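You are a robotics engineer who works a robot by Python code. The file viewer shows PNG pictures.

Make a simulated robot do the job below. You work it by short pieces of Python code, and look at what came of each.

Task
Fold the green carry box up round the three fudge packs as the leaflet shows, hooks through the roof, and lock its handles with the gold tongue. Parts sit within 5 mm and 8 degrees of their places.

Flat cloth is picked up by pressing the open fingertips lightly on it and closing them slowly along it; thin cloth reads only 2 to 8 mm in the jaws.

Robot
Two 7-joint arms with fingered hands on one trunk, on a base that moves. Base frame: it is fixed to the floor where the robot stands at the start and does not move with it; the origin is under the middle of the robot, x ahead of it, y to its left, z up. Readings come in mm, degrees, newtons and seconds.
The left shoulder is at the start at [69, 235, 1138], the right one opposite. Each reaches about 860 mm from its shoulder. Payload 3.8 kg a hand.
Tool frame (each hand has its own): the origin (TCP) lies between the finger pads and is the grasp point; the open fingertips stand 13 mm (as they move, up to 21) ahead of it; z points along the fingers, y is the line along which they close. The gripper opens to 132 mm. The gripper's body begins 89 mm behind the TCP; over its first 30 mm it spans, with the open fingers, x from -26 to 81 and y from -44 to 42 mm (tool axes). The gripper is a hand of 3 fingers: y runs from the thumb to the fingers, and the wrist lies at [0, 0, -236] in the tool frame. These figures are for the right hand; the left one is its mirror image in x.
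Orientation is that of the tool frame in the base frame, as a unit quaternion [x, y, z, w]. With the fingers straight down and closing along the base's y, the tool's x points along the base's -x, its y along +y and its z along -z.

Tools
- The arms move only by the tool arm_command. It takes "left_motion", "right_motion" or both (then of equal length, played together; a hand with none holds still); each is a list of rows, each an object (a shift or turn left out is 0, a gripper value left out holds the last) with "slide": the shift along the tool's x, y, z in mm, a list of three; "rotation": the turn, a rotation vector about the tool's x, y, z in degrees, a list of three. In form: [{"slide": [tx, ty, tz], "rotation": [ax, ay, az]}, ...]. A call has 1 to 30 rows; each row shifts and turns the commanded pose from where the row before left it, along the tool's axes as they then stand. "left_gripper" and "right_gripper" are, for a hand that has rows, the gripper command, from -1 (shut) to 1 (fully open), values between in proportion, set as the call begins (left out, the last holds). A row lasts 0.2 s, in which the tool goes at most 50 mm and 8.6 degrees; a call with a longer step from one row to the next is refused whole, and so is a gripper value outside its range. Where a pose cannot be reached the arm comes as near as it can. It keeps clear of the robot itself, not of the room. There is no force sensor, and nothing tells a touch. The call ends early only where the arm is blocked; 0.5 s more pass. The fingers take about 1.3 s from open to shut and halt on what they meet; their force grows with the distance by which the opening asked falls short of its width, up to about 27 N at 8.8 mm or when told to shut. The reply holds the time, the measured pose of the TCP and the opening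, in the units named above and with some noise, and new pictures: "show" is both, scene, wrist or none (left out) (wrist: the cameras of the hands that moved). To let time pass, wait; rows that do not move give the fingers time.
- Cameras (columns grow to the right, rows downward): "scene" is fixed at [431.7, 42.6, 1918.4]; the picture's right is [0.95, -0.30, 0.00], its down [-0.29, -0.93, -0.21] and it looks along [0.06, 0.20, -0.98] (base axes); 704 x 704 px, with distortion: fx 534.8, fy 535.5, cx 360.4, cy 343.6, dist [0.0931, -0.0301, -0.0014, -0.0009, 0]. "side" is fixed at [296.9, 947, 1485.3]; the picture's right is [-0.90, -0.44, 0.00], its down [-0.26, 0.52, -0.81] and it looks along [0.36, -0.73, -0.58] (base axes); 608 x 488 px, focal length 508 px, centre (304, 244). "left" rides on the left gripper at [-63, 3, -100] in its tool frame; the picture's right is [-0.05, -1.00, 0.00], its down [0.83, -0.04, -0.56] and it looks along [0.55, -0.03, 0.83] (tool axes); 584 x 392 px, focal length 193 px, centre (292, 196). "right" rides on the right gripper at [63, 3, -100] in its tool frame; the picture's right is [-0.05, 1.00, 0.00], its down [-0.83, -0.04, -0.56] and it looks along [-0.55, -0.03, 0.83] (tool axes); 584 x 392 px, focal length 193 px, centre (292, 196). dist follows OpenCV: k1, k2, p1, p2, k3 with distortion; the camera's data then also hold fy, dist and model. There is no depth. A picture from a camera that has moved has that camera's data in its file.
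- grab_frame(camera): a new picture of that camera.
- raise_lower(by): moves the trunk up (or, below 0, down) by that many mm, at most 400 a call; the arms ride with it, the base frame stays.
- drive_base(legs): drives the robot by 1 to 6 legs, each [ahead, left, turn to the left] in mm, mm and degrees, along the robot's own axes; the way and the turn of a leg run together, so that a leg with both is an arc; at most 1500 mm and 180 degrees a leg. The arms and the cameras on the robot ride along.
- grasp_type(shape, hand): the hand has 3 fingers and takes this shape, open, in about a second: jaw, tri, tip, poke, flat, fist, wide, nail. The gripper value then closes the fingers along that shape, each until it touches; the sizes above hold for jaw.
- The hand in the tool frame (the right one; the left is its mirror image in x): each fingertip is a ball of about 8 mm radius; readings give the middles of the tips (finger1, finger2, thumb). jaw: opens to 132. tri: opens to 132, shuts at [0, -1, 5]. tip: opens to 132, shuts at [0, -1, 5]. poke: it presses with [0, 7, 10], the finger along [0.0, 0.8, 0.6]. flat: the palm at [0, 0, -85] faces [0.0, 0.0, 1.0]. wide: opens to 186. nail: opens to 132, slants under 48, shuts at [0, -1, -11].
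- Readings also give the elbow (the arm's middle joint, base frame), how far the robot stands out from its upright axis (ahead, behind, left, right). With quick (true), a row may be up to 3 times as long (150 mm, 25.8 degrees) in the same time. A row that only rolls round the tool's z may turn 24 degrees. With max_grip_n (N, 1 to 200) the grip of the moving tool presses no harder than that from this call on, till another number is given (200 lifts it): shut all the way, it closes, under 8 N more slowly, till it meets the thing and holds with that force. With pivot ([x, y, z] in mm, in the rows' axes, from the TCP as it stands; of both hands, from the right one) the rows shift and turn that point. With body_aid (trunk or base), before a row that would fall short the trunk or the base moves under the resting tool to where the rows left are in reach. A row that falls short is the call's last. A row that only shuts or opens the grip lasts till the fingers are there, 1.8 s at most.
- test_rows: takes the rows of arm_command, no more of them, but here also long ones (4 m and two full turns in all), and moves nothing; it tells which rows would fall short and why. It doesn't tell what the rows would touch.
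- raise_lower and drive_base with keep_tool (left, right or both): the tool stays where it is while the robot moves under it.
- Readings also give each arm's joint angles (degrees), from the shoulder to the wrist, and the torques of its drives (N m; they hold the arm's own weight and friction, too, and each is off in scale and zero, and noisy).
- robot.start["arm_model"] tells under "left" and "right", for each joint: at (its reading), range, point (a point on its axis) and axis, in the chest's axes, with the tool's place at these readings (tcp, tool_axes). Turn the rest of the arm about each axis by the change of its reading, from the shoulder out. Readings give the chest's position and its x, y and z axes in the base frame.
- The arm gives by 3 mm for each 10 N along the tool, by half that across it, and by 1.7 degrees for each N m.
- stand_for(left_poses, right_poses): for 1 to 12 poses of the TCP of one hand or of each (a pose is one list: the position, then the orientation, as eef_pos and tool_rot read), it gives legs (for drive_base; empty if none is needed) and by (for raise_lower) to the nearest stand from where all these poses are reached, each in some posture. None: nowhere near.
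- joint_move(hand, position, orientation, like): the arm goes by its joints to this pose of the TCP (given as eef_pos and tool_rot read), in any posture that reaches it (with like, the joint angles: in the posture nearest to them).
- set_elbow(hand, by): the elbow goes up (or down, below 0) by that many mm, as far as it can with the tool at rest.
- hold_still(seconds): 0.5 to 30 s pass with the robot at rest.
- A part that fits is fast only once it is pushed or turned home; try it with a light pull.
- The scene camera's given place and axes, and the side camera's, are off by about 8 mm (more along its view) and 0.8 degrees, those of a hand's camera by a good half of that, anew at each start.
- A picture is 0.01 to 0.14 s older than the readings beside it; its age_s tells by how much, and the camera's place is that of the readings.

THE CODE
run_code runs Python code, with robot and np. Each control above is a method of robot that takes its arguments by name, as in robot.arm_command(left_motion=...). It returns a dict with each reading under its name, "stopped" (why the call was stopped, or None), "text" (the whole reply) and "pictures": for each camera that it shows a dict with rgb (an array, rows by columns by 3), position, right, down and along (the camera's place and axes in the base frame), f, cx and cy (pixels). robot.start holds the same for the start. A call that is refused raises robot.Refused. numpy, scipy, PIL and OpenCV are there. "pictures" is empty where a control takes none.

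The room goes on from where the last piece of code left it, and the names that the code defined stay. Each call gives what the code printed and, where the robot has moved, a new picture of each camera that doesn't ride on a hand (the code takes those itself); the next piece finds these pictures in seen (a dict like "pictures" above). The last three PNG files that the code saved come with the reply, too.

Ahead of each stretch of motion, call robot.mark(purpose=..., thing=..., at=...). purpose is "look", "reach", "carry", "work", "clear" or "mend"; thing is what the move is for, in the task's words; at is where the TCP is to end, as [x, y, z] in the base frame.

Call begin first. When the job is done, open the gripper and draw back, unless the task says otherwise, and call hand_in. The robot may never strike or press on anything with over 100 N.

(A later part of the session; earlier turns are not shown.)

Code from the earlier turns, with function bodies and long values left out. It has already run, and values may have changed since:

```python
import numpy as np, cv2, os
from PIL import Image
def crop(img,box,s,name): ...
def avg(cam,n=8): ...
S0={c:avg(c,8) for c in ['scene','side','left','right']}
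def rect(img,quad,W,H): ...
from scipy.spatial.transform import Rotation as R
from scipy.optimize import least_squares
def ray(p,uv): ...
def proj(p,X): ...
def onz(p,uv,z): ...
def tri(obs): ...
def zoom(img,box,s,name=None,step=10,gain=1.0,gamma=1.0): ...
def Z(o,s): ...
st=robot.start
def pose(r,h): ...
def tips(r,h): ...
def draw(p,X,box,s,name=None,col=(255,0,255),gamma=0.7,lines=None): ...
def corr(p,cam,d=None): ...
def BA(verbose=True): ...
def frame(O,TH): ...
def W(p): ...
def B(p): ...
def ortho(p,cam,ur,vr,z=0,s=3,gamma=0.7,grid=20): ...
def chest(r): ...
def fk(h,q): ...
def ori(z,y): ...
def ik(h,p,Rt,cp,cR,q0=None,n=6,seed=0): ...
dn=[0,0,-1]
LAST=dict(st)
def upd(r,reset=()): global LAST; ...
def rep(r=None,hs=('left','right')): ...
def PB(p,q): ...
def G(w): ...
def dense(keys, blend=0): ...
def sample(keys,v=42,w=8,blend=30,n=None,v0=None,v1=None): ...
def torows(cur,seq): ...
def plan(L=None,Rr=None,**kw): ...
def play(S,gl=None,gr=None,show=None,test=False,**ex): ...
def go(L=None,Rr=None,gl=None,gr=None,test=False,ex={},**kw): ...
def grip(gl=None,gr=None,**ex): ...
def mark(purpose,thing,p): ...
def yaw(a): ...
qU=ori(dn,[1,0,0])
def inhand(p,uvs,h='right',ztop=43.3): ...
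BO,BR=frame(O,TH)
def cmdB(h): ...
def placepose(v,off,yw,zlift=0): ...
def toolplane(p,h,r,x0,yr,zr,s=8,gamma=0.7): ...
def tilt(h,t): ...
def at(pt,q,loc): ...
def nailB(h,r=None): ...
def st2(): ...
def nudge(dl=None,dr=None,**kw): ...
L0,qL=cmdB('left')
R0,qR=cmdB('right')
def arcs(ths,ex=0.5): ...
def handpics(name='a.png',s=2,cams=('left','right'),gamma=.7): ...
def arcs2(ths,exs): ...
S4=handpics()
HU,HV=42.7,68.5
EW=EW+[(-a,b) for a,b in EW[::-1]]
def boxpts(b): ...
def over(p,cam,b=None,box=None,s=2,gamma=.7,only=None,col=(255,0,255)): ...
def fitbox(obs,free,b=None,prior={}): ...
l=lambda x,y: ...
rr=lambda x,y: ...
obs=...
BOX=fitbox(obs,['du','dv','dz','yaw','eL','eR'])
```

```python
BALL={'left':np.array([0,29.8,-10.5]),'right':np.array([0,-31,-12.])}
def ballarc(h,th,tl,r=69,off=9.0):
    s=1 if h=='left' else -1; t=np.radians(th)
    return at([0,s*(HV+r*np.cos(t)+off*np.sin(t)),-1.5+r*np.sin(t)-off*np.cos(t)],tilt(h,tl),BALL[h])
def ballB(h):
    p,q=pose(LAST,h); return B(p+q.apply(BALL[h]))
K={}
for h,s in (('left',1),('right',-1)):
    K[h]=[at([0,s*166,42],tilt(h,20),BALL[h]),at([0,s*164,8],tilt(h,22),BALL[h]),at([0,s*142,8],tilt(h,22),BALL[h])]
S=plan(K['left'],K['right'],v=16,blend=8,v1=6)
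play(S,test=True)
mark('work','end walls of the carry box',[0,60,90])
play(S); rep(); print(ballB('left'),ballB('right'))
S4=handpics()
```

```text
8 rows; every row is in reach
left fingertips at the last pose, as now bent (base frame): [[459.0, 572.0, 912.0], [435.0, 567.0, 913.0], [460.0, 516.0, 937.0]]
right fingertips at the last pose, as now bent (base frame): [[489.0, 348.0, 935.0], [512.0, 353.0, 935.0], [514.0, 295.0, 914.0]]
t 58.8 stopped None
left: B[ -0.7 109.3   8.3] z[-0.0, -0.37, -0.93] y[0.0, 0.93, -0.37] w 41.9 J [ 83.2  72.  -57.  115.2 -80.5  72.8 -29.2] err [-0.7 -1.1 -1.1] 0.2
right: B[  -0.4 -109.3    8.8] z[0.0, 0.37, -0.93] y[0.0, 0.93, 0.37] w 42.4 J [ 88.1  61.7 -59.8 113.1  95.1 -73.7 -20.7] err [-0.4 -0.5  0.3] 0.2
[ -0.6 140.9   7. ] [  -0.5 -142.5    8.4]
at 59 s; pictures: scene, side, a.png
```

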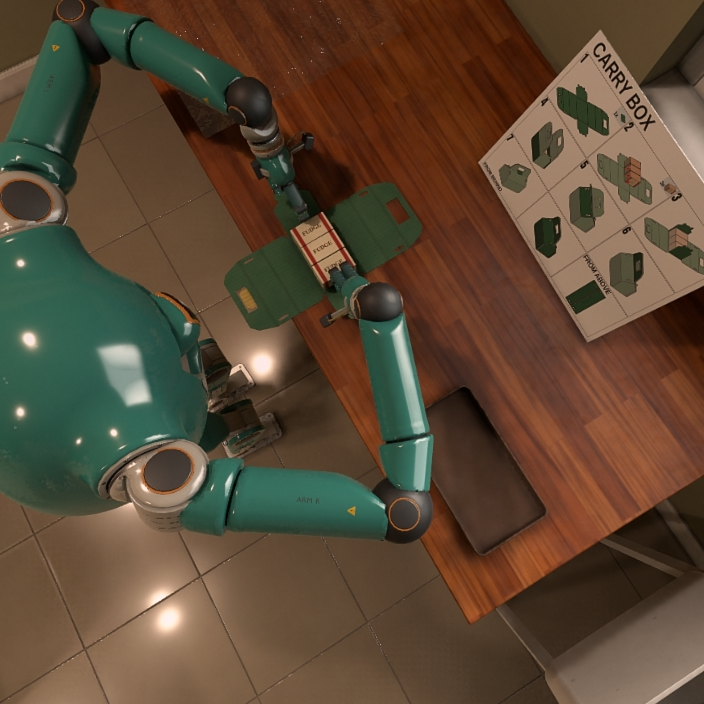

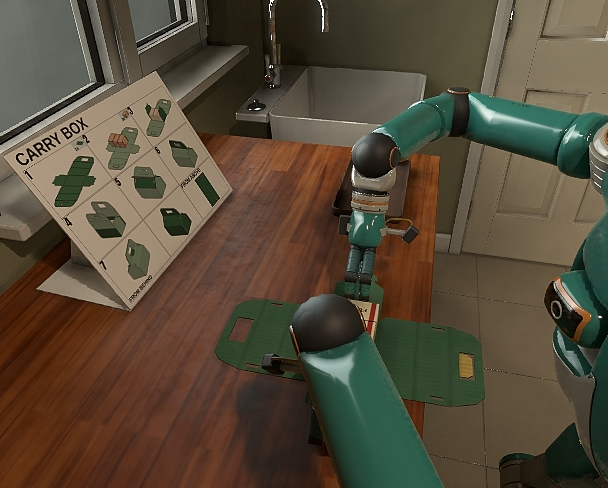

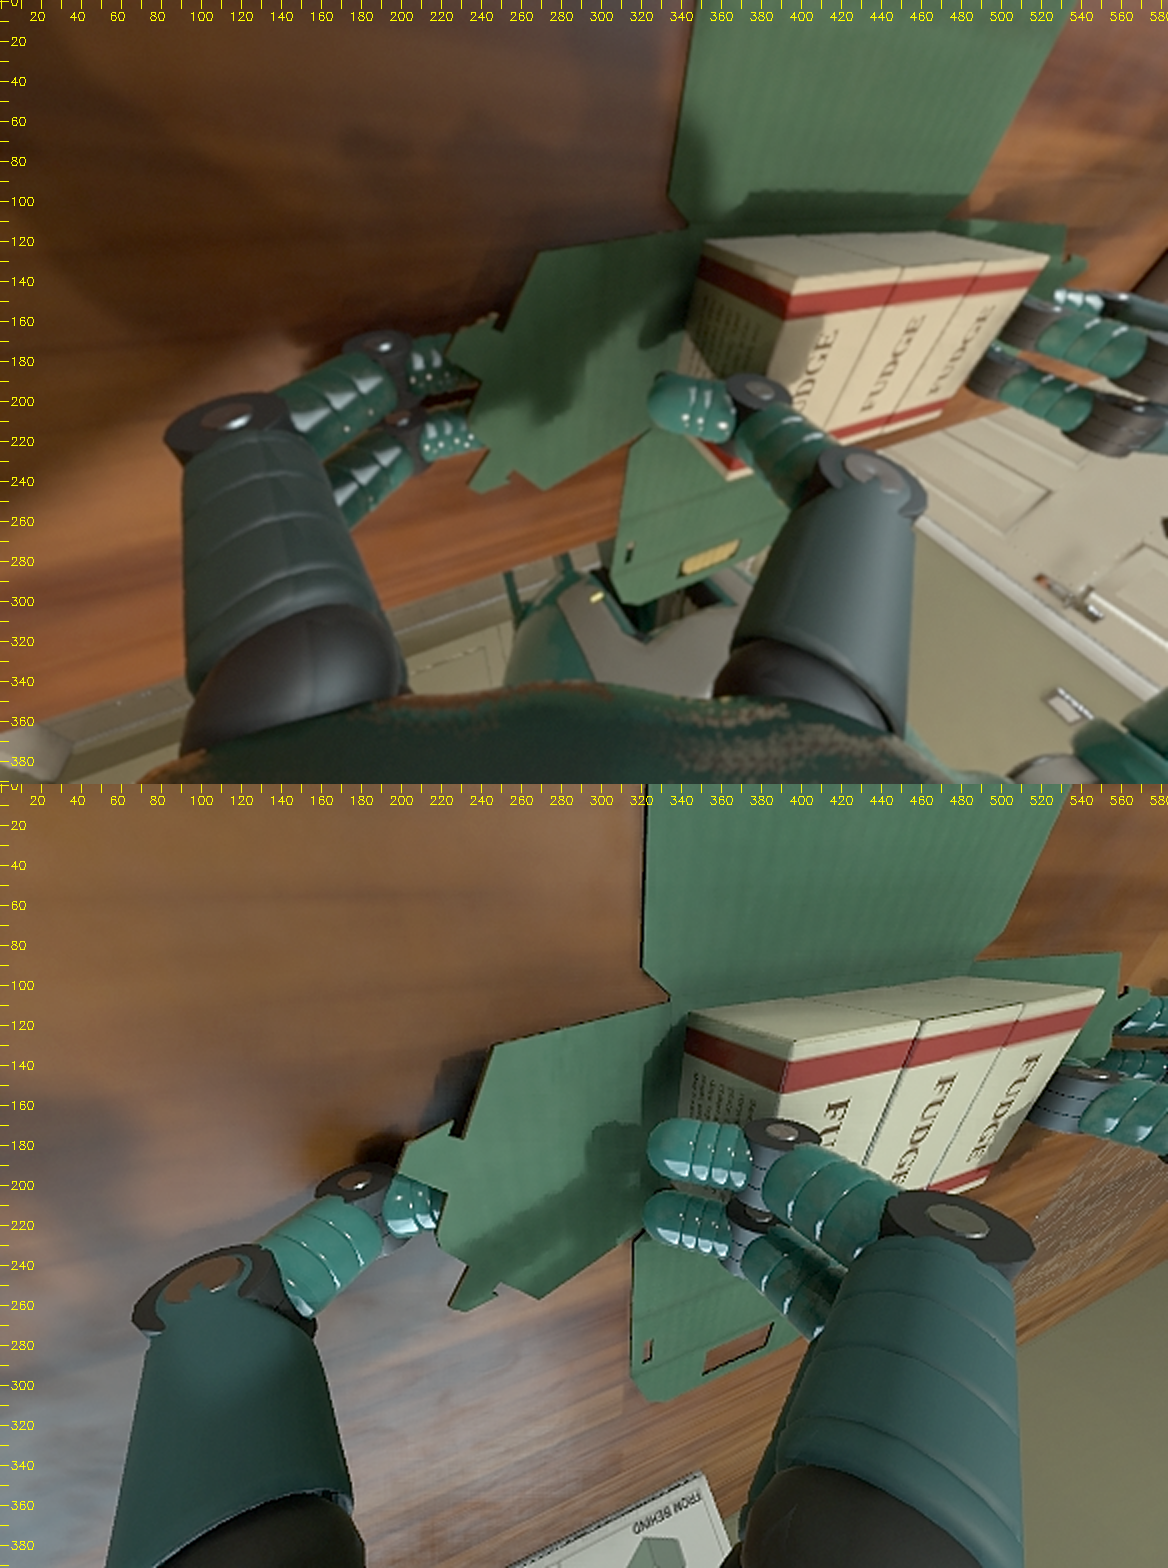

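```python
ths=[16,22,29,37,45,53,61,68,74,80,85,88]
S={h:[PB(*ballarc(h,th,22+max(0,th-20)*22/68)) for th in ths] for h in ('left','right')}
play(S,test=True)
play(S); rep(); print(ballB('left'),ballB('right')); st2()
S4=handpics()
```

```text
12 rows; every row is in reach
left fingertips at the last pose, as now bent (base frame): [[473.0, 513.0, 971.0], [449.0, 508.0, 972.0], [471.0, 469.0, 1015.0]]
right fingertips at the last pose, as now bent (base frame): [[477.0, 396.0, 1014.0], [500.0, 402.0, 1014.0], [499.0, 356.0, 973.0]]
t 61.6 stopped None
left: B[-0.4 49.5 80.1] z[0.0, -0.69, -0.72] y[0.0, 0.72, -0.69] w 43.5 J [ 79.1  72.8 -47.8 115.1 -66.5  60.  -34.9] err [-0.4 -1.7 -0.2] 0.3
right: B[  1.9 -49.3  80.8] z[0.0, 0.69, -0.72] y[-0.0, 0.72, 0.69] w 43.4 J [ 83.9  61.8 -50.1 113.5 104.6 -60.7 -24.7] err [ 1.9 -0.1  0.7] 0.3
[-0.4 78.2 66.9] [  2. -80.  68.]
left nail [-0.4 68.9 61.3] tips [[-12.3, 30.4, -10.5], [11.2, 29.8, -10.6], [0.0, -31.2, -12.1]] tq [12.75, 7.43, 6.89, 0.15, 0.27, -0.7, 0.02]
right nail [  2.  -69.7  62.6] tips [[11.9, 30.1, -11.3], [-12.2, 30.4, -10.6], [0.9, -31.0, -12.0]] tq [14.74, 4.72, 7.52, -0.61, 0.56, 0.34, -0.06]
at 62 s; pictures: scene, side, a.png
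```

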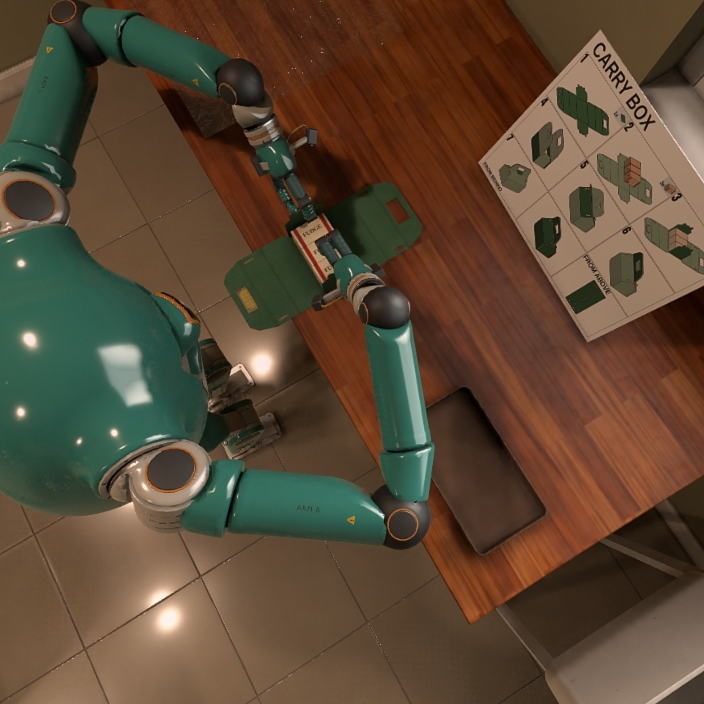

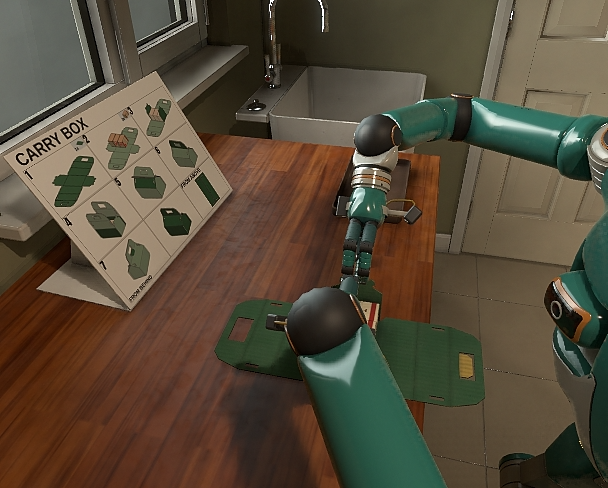

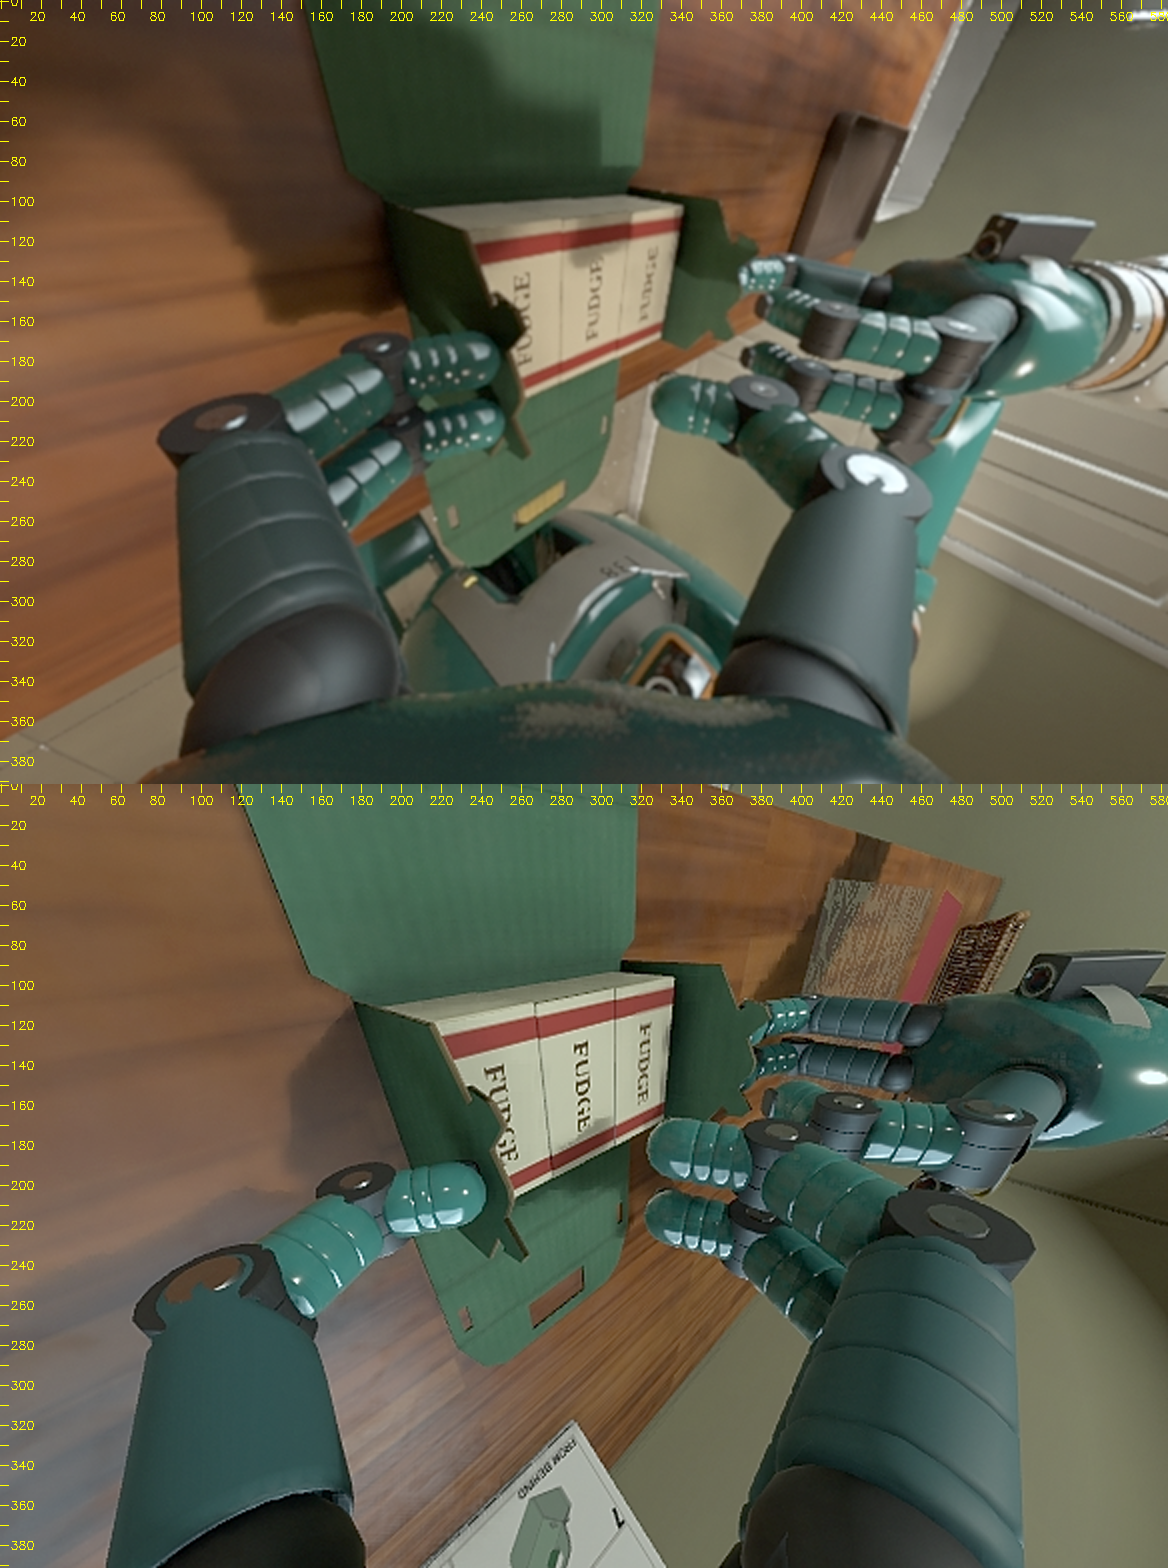

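```python
obs=[('left',S4['left'],'eL',1,l(469,231)),('left',S4['left'],'eL',11,l(527,458)),('left',S4['left'],'floor',2,l(385,199)),('left',S4['left'],'eR',1,l(719,200)),('left',S4['left'],'eR',16,l(690,349)),('left',S4['left'],'floor',3,l(628,187)),
('right',S4['right'],'eR',16,rr(434,1023)),('right',S4['right'],'eR',6,rr(526,1257)),('right',S4['right'],'floor',0,rr(355,1000)),('right',S4['right'],'eL',16,rr(722,964)),('right',S4['right'],'floor',1,rr(622,960)),('right',S4['right'],'eL',1,rr(692,1131))]
BOX.update(eL=90,eR=90)
BOX=fitbox(obs,['du','dv','dz','yaw','eL','eR'])
Image.fromarray(np.vstack([over(S4[c],c,box=(150,70,430,250),s=4) for c in ('left','right')])).save('a.png')
```

```text
{'du': -1.0, 'dv': -1.4, 'dz': -2.7, 'yaw': 0.0, 'eL': 88.1, 'eR': 90.3} res [-0.8  0.7  1.  -2.8  0.1 -1.8  0.9  0.4 -1.3  0.4 -0.  -2.2 -0.1  0.9 -0.2 -0.6 -0.4 -2.3  1.2  0.9 -0.1 -1.2  4.5 -0.8]
at 62 s; pictures: a.png
```

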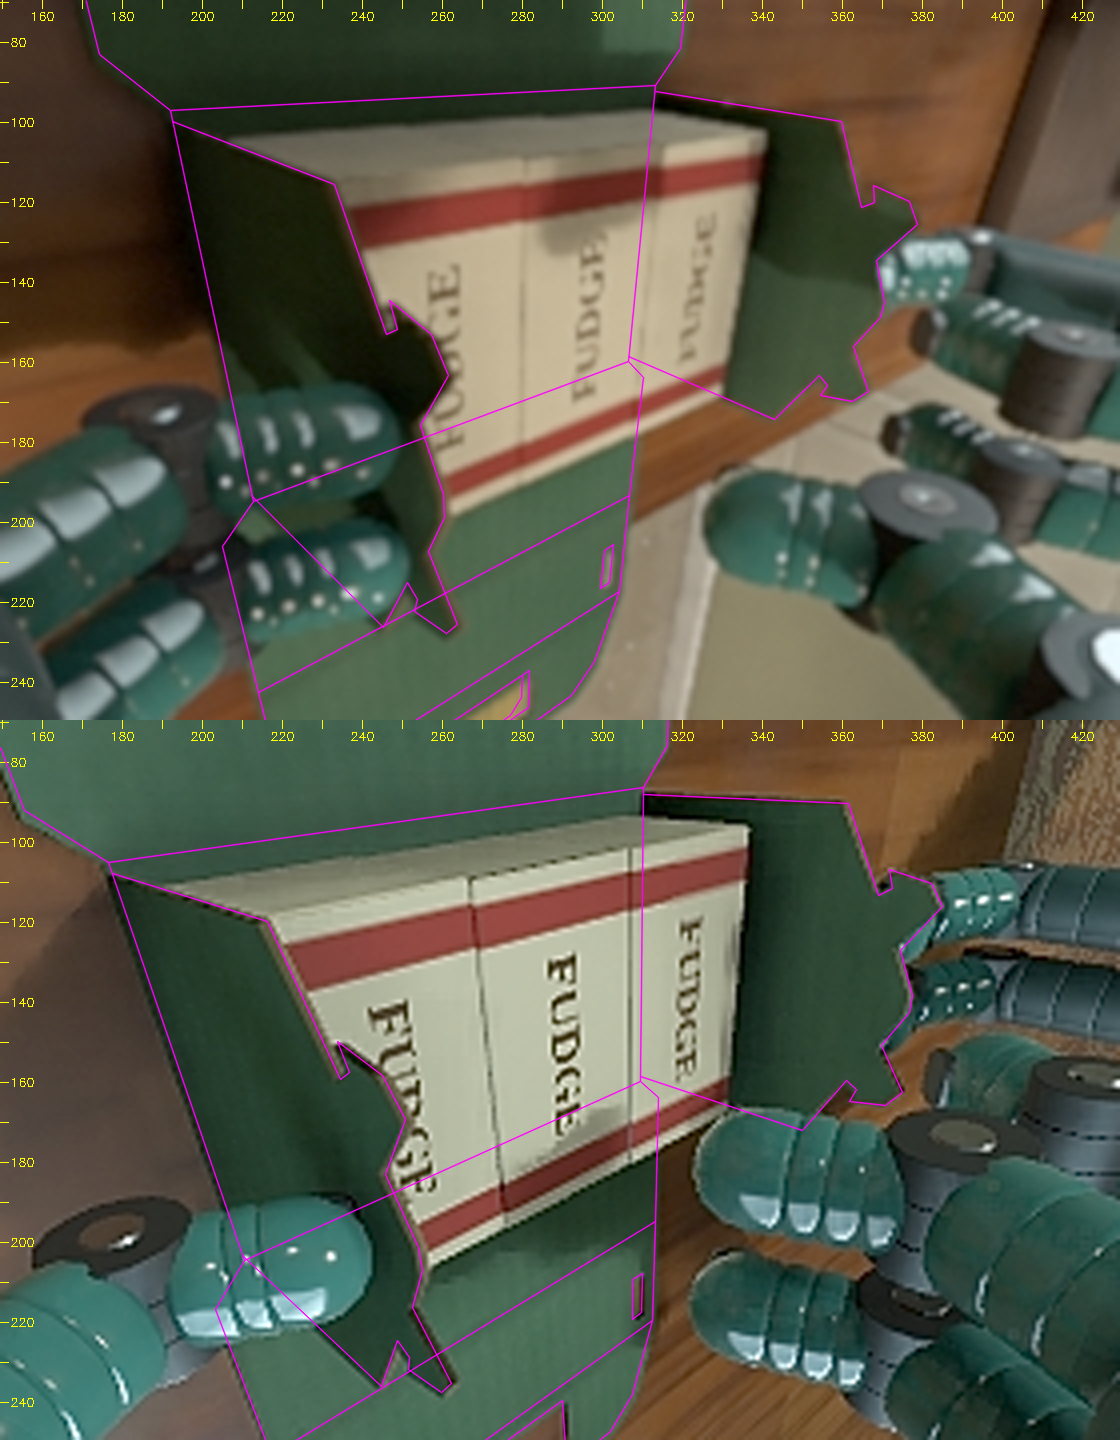

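```python
nudge([0,-10,0],[0,9,0],v=3.5); st2(); print(ballB('left'),ballB('right'))
S5=handpics('b.png')
nudge([0,30,-3],[0,-30,-3],v=6); st2(); print(ballB('left'),ballB('right'))
S6={c:avg(c,2) for c in ('left','right')}
b5=dict(BOX,eL=96.5,eR=96.5); b6=dict(BOX,eL=85,eR=85)
Image.fromarray(np.vstack([over(S5[c],c,b5,box=(150,70,430,250),s=4) for c in ('left','right')])).save('b.png')
Image.fromarray(np.vstack([over(S6[c],c,b6,box=(170,70,450,250),s=4) for c in ('left','right')])).save('a.png')
```

```text
t 62.6 stopped None
left: B[ 0.6 39.1 81.4] z[0.0, -0.69, -0.72] y[0.0, 0.72, -0.69] w 43.0 J [ 80.   71.3 -48.5 115.1 -67.9  59.7 -33.2] err [ 0.6 -2.1  1.1] 0.3
right: B[  0.6 -39.7  80.9] z[0.0, 0.69, -0.72] y[-0.0, 0.72, 0.69] w 43.5 J [ 84.8  60.4 -50.7 113.1 103.6 -60.8 -23.4] err [0.6 0.6 0.8] 0.4
left nail [ 0.6 58.5 62.6] tips [[-12.4, 29.4, -9.8], [11.2, 29.8, -10.6], [0.0, -31.2, -12.1]] tq [13.33, 6.96, 6.71, 0.21, 0.28, -0.62, 0.05]
right nail [  0.7 -60.1  62.8] tips [[11.9, 30.1, -11.3], [-12.2, 30.4, -10.6], [0.9, -31.0, -12.0]] tq [15.03, 4.07, 7.68, -0.34, 0.46, 0.73, -0.09]
[ 0.6 67.8 68.2] [  0.7 -70.4  68.2]
t 64.3 stopped None
left: B[ 0.5 71.1 76.9] z[0.0, -0.69, -0.72] y[0.0, 0.72, -0.69] w 43.1 J [ 76.4  75.4 -46.1 114.6 -64.2  60.7 -38.8] err [ 0.5 -0.1 -0.4] 0.3
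right: B[  1.3 -69.   77.2] z[0.0, 0.69, -0.72] y[-0.0, 0.72, 0.69] w 43.4 J [ 81.4  64.4 -48.4 114.  106.3 -61.2 -27.7] err [1.3 1.3 0.1] 0.5
left nail [ 0.6 90.5 58.1] tips [[-12.4, 29.4, -9.8], [11.2, 29.8, -10.6], [0.0, -31.2, -12.1]] tq [12.75, 7.19, 6.73, -0.43, 0.19, -0.49, 0.03]
right nail [  1.3 -89.5  59.1] tips [[11.9, 30.1, -11.3], [-12.2, 30.4, -10.6], [0.9, -31.0, -12.0]] tq [13.96, 5.66, 7.73, -0.44, 0.66, 0.33, -0.05]
[ 0.5 99.8 63.7] [  1.3 -99.7  64.5]
at 64 s; pictures: scene, side, b.png, a.png
```

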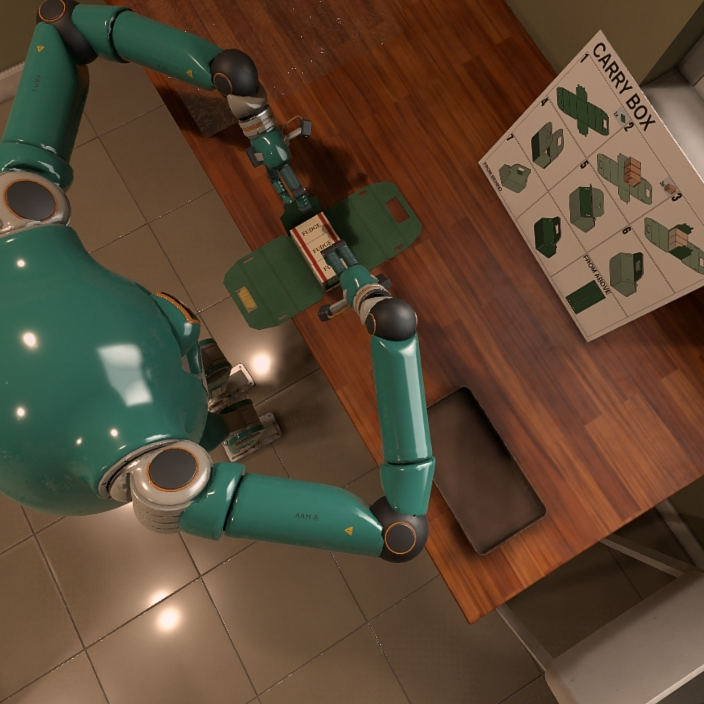

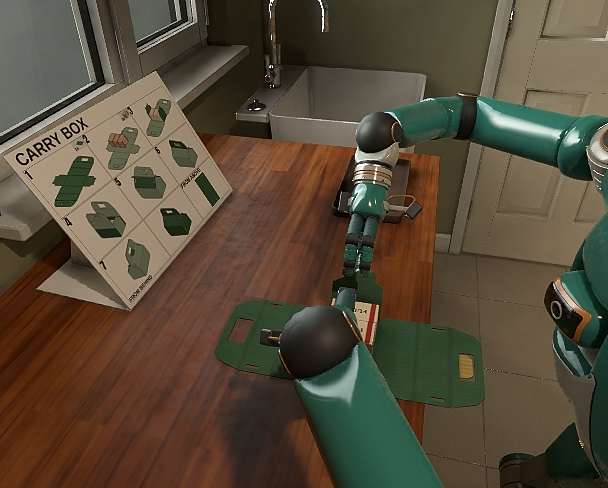

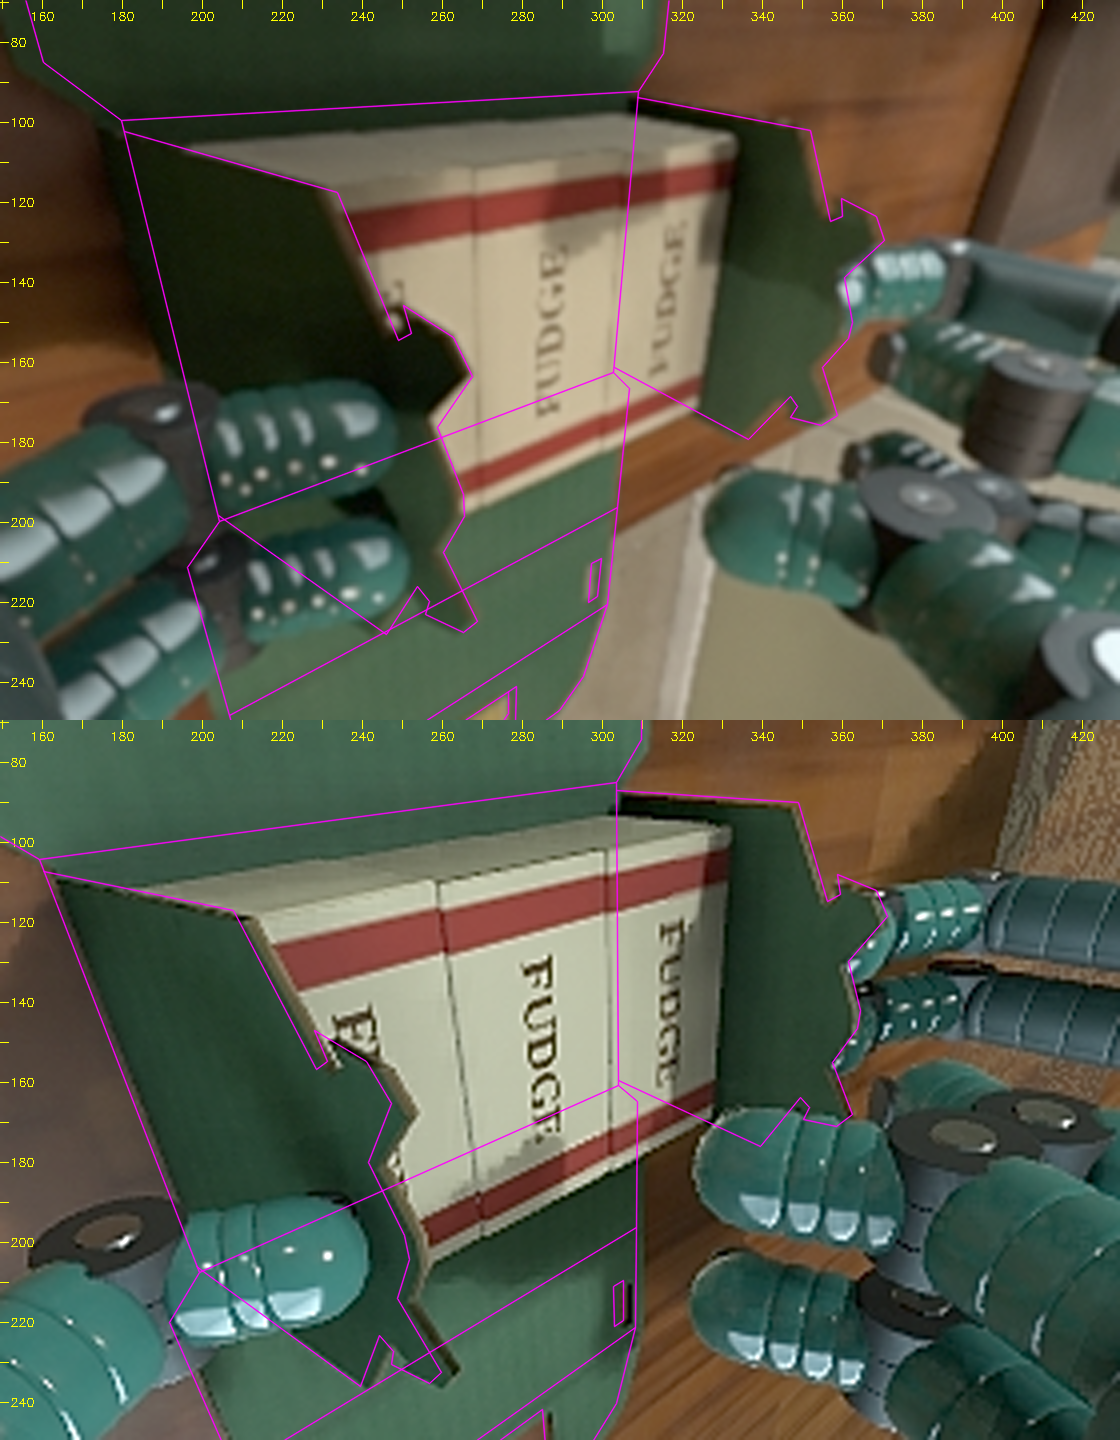

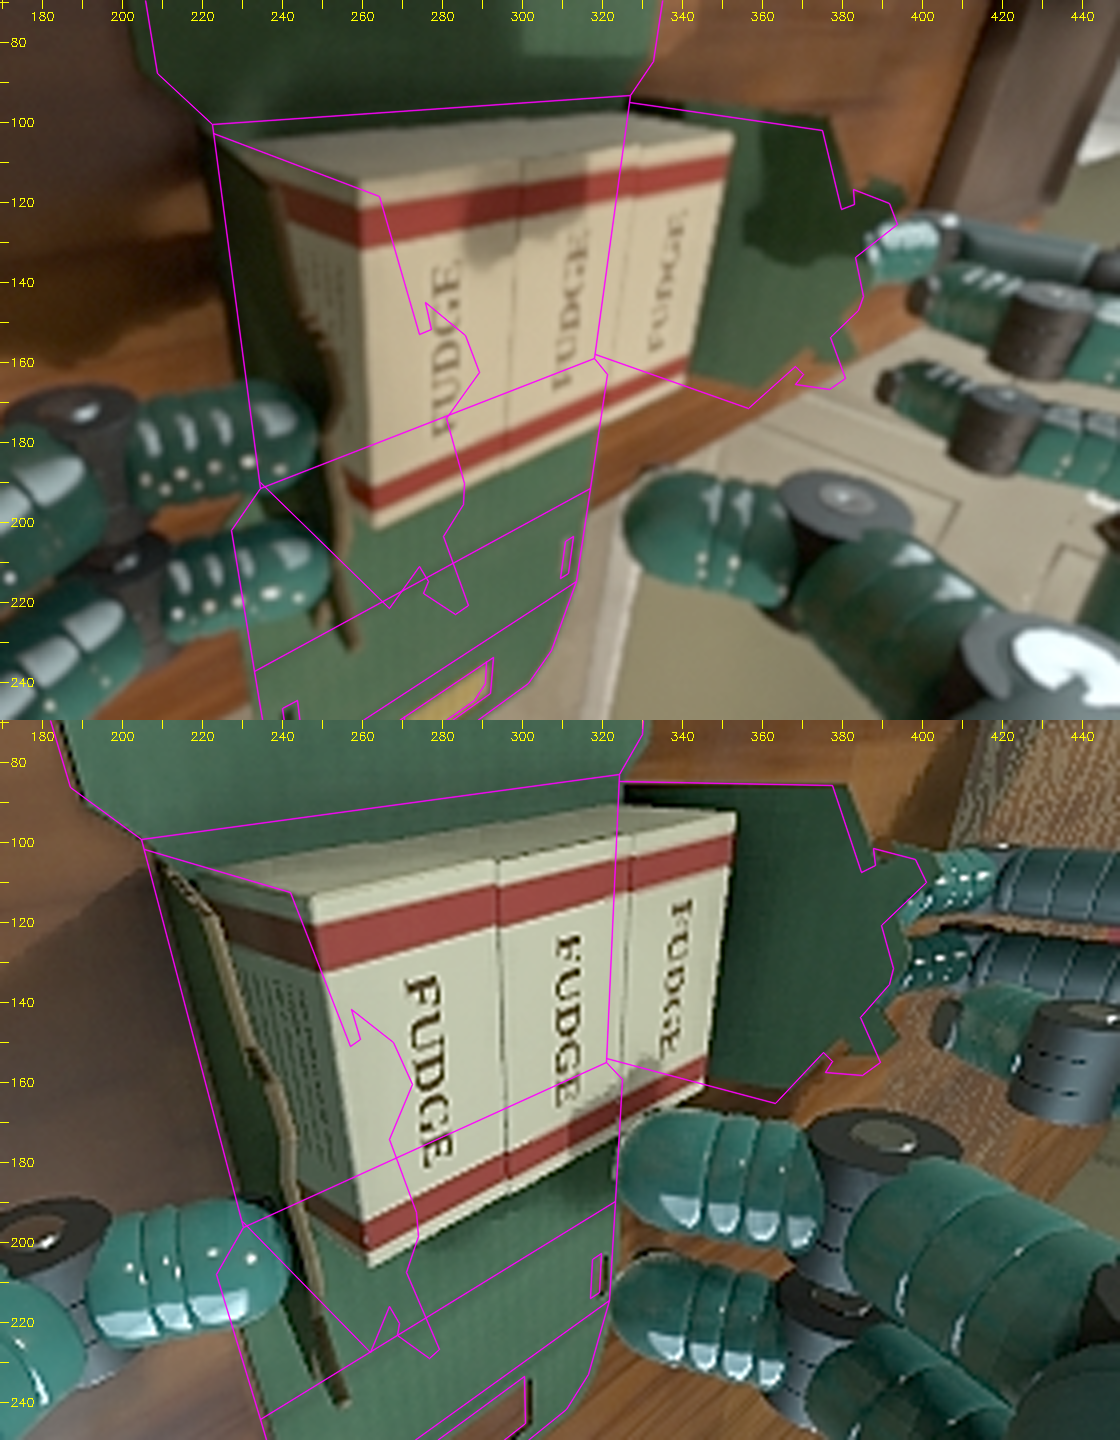

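```python
Image.fromarray(np.hstack([toolplane(S0['right'],'right',st,9,(-110,0),(-110,30),s=6),toolplane(S0['right'],'right',st,21,(0,110),(-110,30),s=6)])).save('a.png')
r69=dict(LAST); 
print(st['right_fingertips'])
b6=dict(BOX,eL=72,eR=72)
Image.fromarray(np.vstack([over(S6[c],c,b6,box=(170,70,450,250),s=4) for c in ('left','right')])).save('b.png')
```

```text
[[11.3, 74.5, 5.8], [-11.7, 73.1, 5.3], [0.4, -75.1, 4.2]]
at 64 s; pictures: a.png, b.png
```

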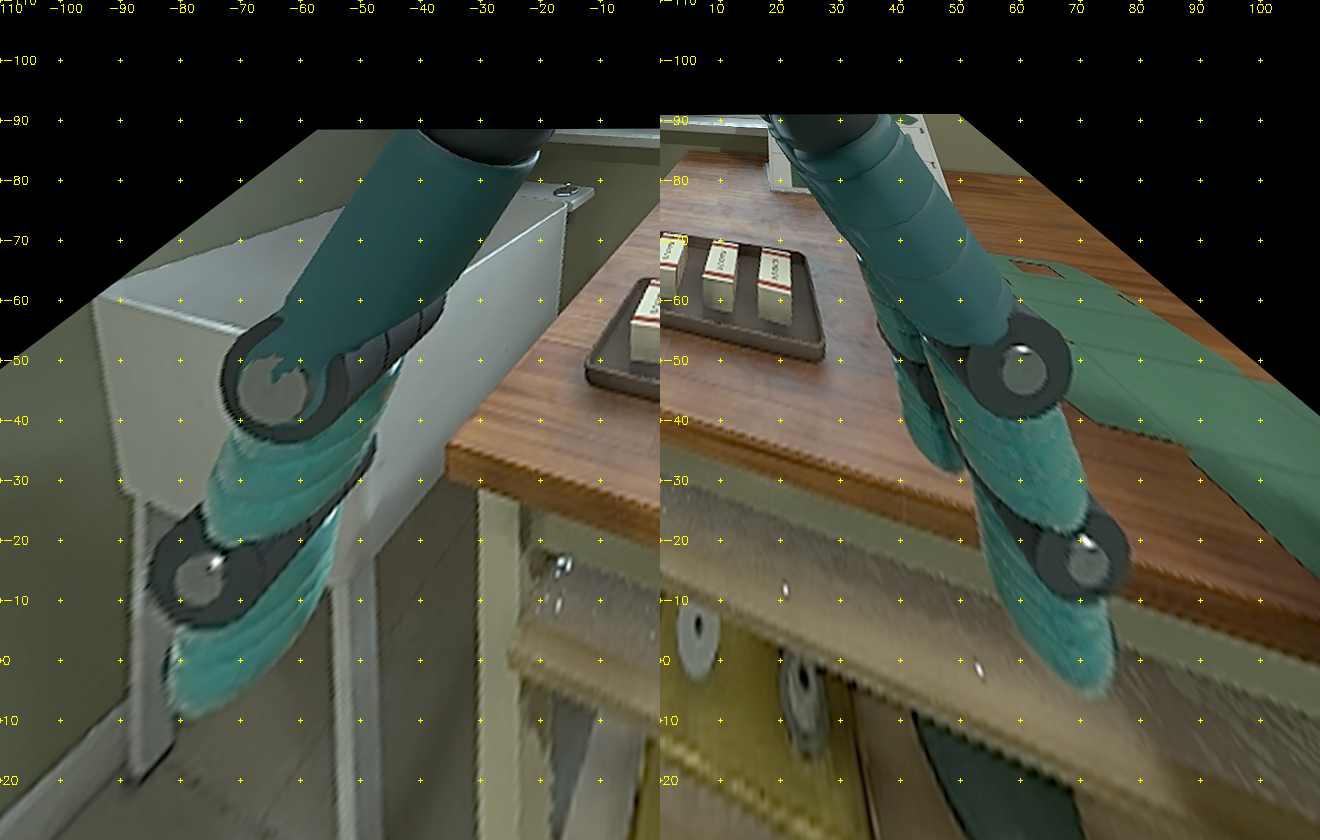

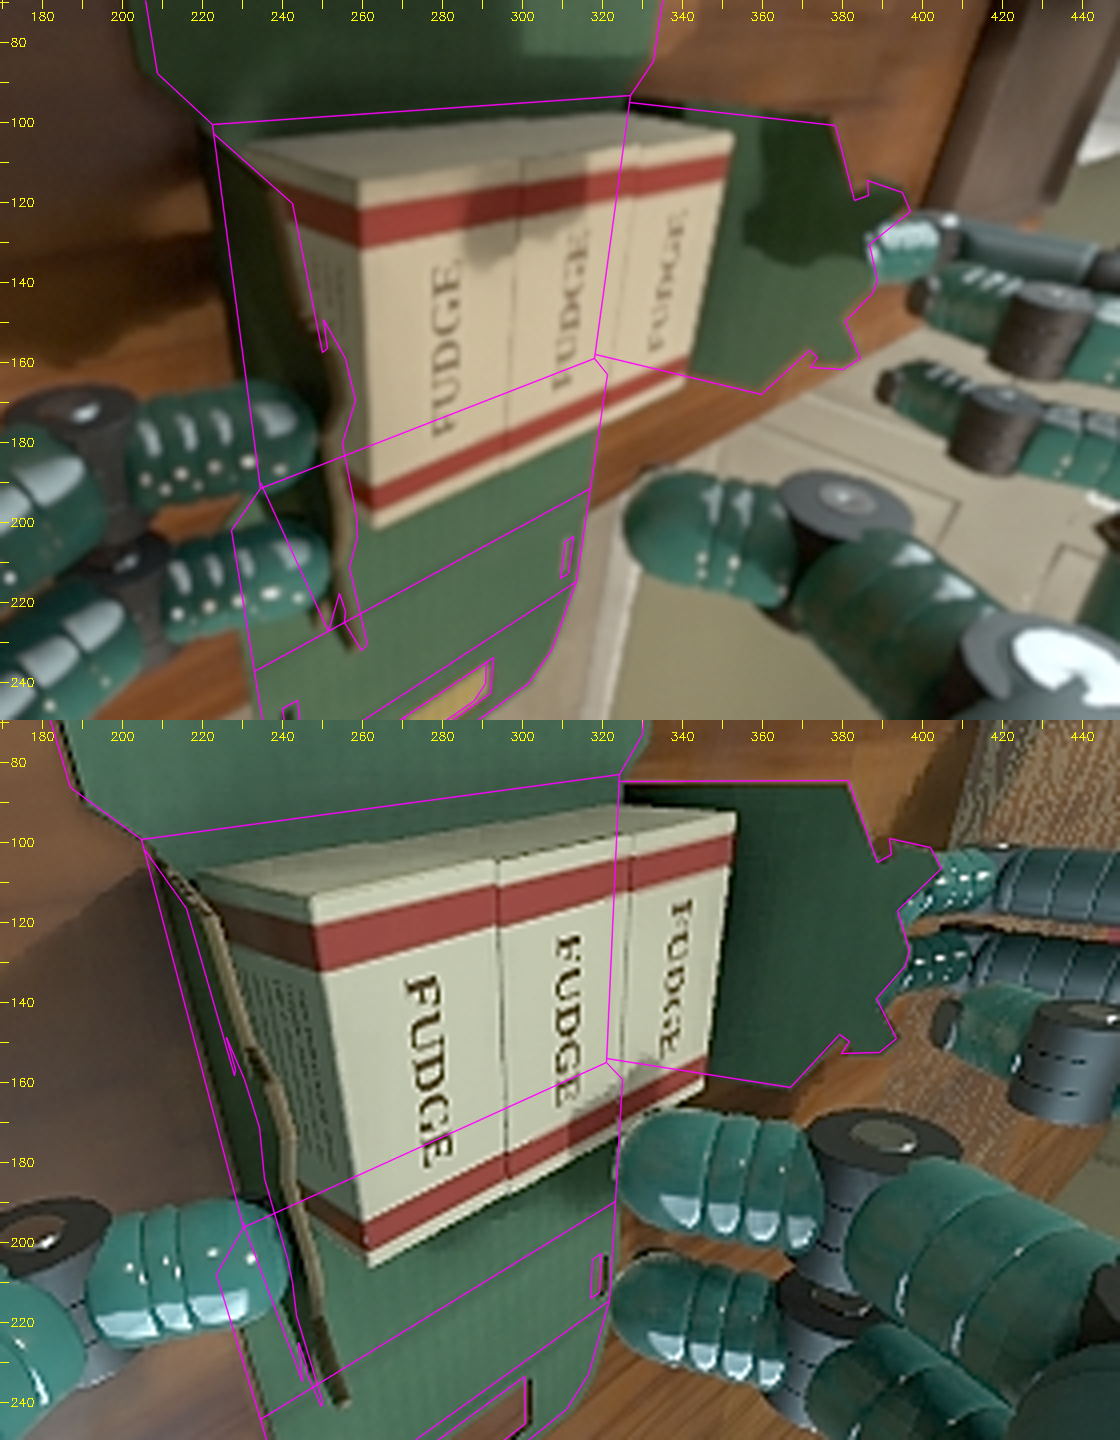

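```python
def pitch(t,y=(0,1,0)): 
    t=np.radians(t); return ori([np.sin(t),0,-np.cos(t)],y)
qH=pitch(35)
cR_,_=cmdB('right'); cL_,_=cmdB('left')
KR=[(cR_+[-10,-25,48],tilt('right',35)),([-45,0,112],qH)]
KL=[(cL_+[10,30,48],tilt('left',35)),([150,50,100],ori(dn,yaw(25))),([193.5,0,22],qU)]
go(KL,KR,test=True)
go(None,KR+[([-29,0,60],qH)],test=True)
cp,cR=chest(LAST); cpb=B(cp); cRb=BR.inv().as_matrix()@cR; print(cpb)
def side(h,phi,tl=0,thumb_in=True):
    # side pinch on a handle whose absolute angle is phi; tl: tilt of the hand about its closing axis
    s=1 if h=='left' else -1   # left hand: far handle, right hand: near handle
    a=np.radians(phi); d=np.array([s*np.cos(a),0,np.sin(a)]); nout=np.array([s*np.sin(a),0,-np.cos(a)])
    z=np.array([0,-s,0])*np.cos(np.radians(tl))-d*np.sin(np.radians(tl))
    return ori(z,nout if thumb_in else -nout)
for h,n,p,q in [('right','hold',(-29,0,60),qH),('left','bar',(193.5,0,0),qU),('left','barup',(76,0,134),ori([np.sin(.66),0,-np.cos(.66)],[1,0,0])),
 ('left','side0',(120,50,105),side('left',30,20)),('left','side1',(0,50,110),side('left',90,20)),('left','side0b',(120,50,105),side('left',30,20,False)),('left','side1b',(0,50,110),side('left',90,20,False)),
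 ('right','near0',(-177,-50,0),side('right',0,25)),('right','near1',(0,-50,110),side('right',90,25)),('right','near0b',(-177,-50,0),side('right',0,25,False)),('right','near1b',(0,-50,110),side('right',90,25,False))]:
    qq_,e,m=ik(h,np.array(p,float),q,cpb,cRb,LAST[h+'_joint angles'],n=1)
    print(h,n,qq_,round(e,1),round(m),'cam dir',q.apply([-1 if h=='left' else 1,0,0]),'elbow',cpb+cRb@fk(h,qq_)[2][3])
```

```text
14 rows; every row is in reach
left fingertips at the last pose, as now bent (base frame): [[700.0, 472.0, 936.0], [694.0, 495.0, 937.0], [638.0, 470.0, 938.0]]
right fingertips at the last pose, as now bent (base frame): [[414.0, 449.0, 1020.0], [433.0, 453.0, 1033.0], [437.0, 392.0, 1027.0]]
9 rows; every row is in reach
right fingertips at the last pose, as now bent (base frame): [[430.0, 452.0, 968.0], [449.0, 457.0, 981.0], [453.0, 395.0, 975.0]]
[-428.   -30.6  224.5]
right hold [130.8  34.  -92.2 124.1  71.1 -83.3  31.2] 0.0 20 cam dir [-0.8  0.  -0.6] elbow [ -84.4 -266.3  363.6]
left bar [ 113.7   21.1  -87.4   34.6  -76.8   85.7 -143. ] 0.0 29 cam dir [ 0. -1.  0.] elbow [-61.4 155.9 251.9]
left barup [ 124.    50.1  -81.8  115.5 -109.7   84.9  -84.8] 0.0 28 cam dir [ 0. -1.  0.] elbow [-91.7 296.9 348.9]
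left side0 [  84.5   48.1  -53.4   52.4  -25.2   87.3 -119.2] 0.0 28 cam dir [ 0.8 -0.3  0.5] elbow [-99.2 347.  159.5]
left side1 [  49.4   55.4  -12.8  111.8  -63.9   65.  -136.1] 0.0 32 cam dir [ 0.  -0.3  0.9] elbow [-216.9  437.7   68.5]
left side0b [ 90.2  51.  -68.9  52.7 -12.8  85.2  54.7] 0.0 30 cam dir [-0.8  0.3 -0.5] elbow [-95.8 350.6 186. ]
left side1b [ 70.2  79.4 -50.8 113.  -31.2  42.6  19. ] 0.0 31 cam dir [-0.   0.3 -0.9] elbow [-213.1  481.5  206.3]
right near0 [ 12.3  59.3 -46.5 143.3 -67.8  -3.9 -83.7] 0.0 1 cam dir [ 0.9 -0.4  0. ] elbow [-397.1 -536.6   28.2]
right near1 [  61.3   54.1  -26.   113.5  108.1  -59.2 -125.9] 0.0 31 cam dir [-0.  -0.4 -0.9] elbow [-175.4 -477.3   94.5]
right near0b [ 17.   62.4 -52.1 143.5 100.5   8.9 -71.1] 0.0 0 cam dir [-0.9  0.4  0. ] elbow [-375.3 -543.7   40.7]
right near1b [ 63.7  57.8 -30.6 113.6 111.6 -55.   52.3] 0.0 30 cam dir [-0.   0.4  0.9] elbow [-174.6 -487.3  114.1]
at 64 s; pictures: scene, side
```

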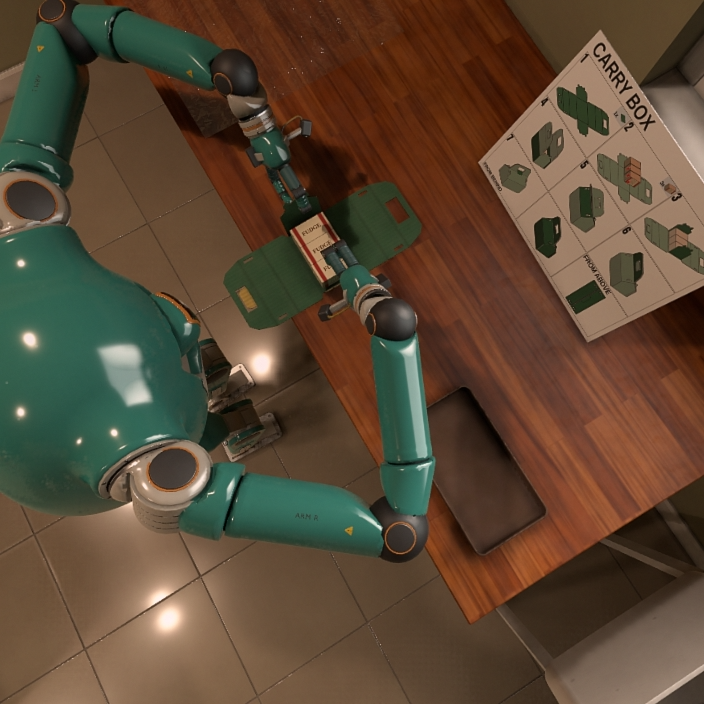

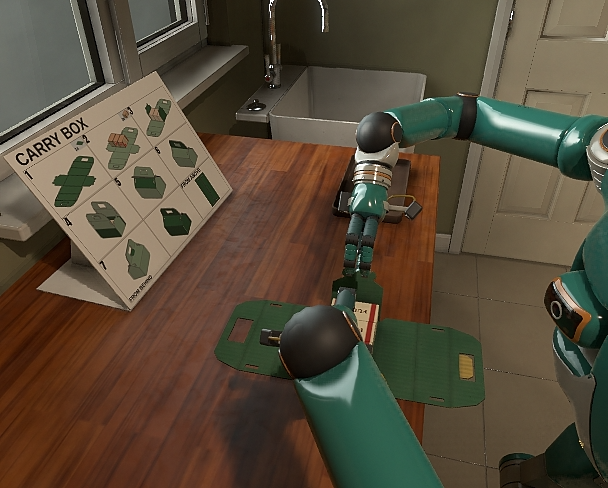

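```python
robot.mark(purpose='reach',thing='far handle (left hand) and end walls (right hand) of the carry box',at=W([193.5,0,0]).tolist())
go(KL,KR,gl=26,v0=14,v1=10)
r=upd(robot.grasp_type(shape='wide',hand='right')); rep(); print(LAST['left_fingertips'],LAST['right_fingertips'])
S7={c:avg(c,3) for c in ('left','right','side','scene')}
b7=dict(BOX,eL=70,eR=72)
Image.fromarray(np.vstack([over(S7[c],c,b7,s=2.2) for c in ('left','right')])).save('a.png')
Image.fromarray(np.hstack([over(S7['side'],'side',b7,box=(280,240,430,420),s=5),over(S7['scene'],'scene',b7,box=(250,160,400,340),s=5)])).save('b.png')
```

```text
t 68.0 stopped None
left: B[195.6   1.6  21.3] z[-0.0, 0.0, -1.0] y[1.0, -0.0, -0.0] w 25.4 J [ 110.6   19.6  -69.8   32.2  -93.2   93.  -144.1] err [ 2.1  1.6 -0.7] 0.2
right: B[-44.7   1.  113. ] z[0.58, 0.0, -0.82] y[-0.01, 1.0, -0.0] w 43.4 J [123.3  34.6 -74.9 125.1  73.6 -98.9  25.7] err [0.3 1.  1. ] 0.5
t 68.9 stopped None
left: B[195.7   1.8  21.2] z[0.0, 0.0, -1.0] y[1.0, -0.0, 0.0] w 25.4 J [ 110.6   19.7  -69.8   32.5  -93.2   92.9 -143.8] err [ 2.2  1.8 -0.8] 0.2
right: B[-44.8   1.  113.4] z[0.58, 0.0, -0.82] y[-0.0, 1.0, 0.0] w 181.6 J [123.3  34.6 -74.7 125.   73.8 -98.9  25.6] err [0.2 1.  1.4] 0.4
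[[-12.6, 21.2, -11.6], [11.3, 20.8, -10.9], [0.1, -22.1, -12.3]] [[12.2, 97.6, -10.3], [-11.8, 98.3, -10.8], [-0.5, -99.6, -13.6]]
at 69 s; pictures: scene, side, a.png, b.png
```

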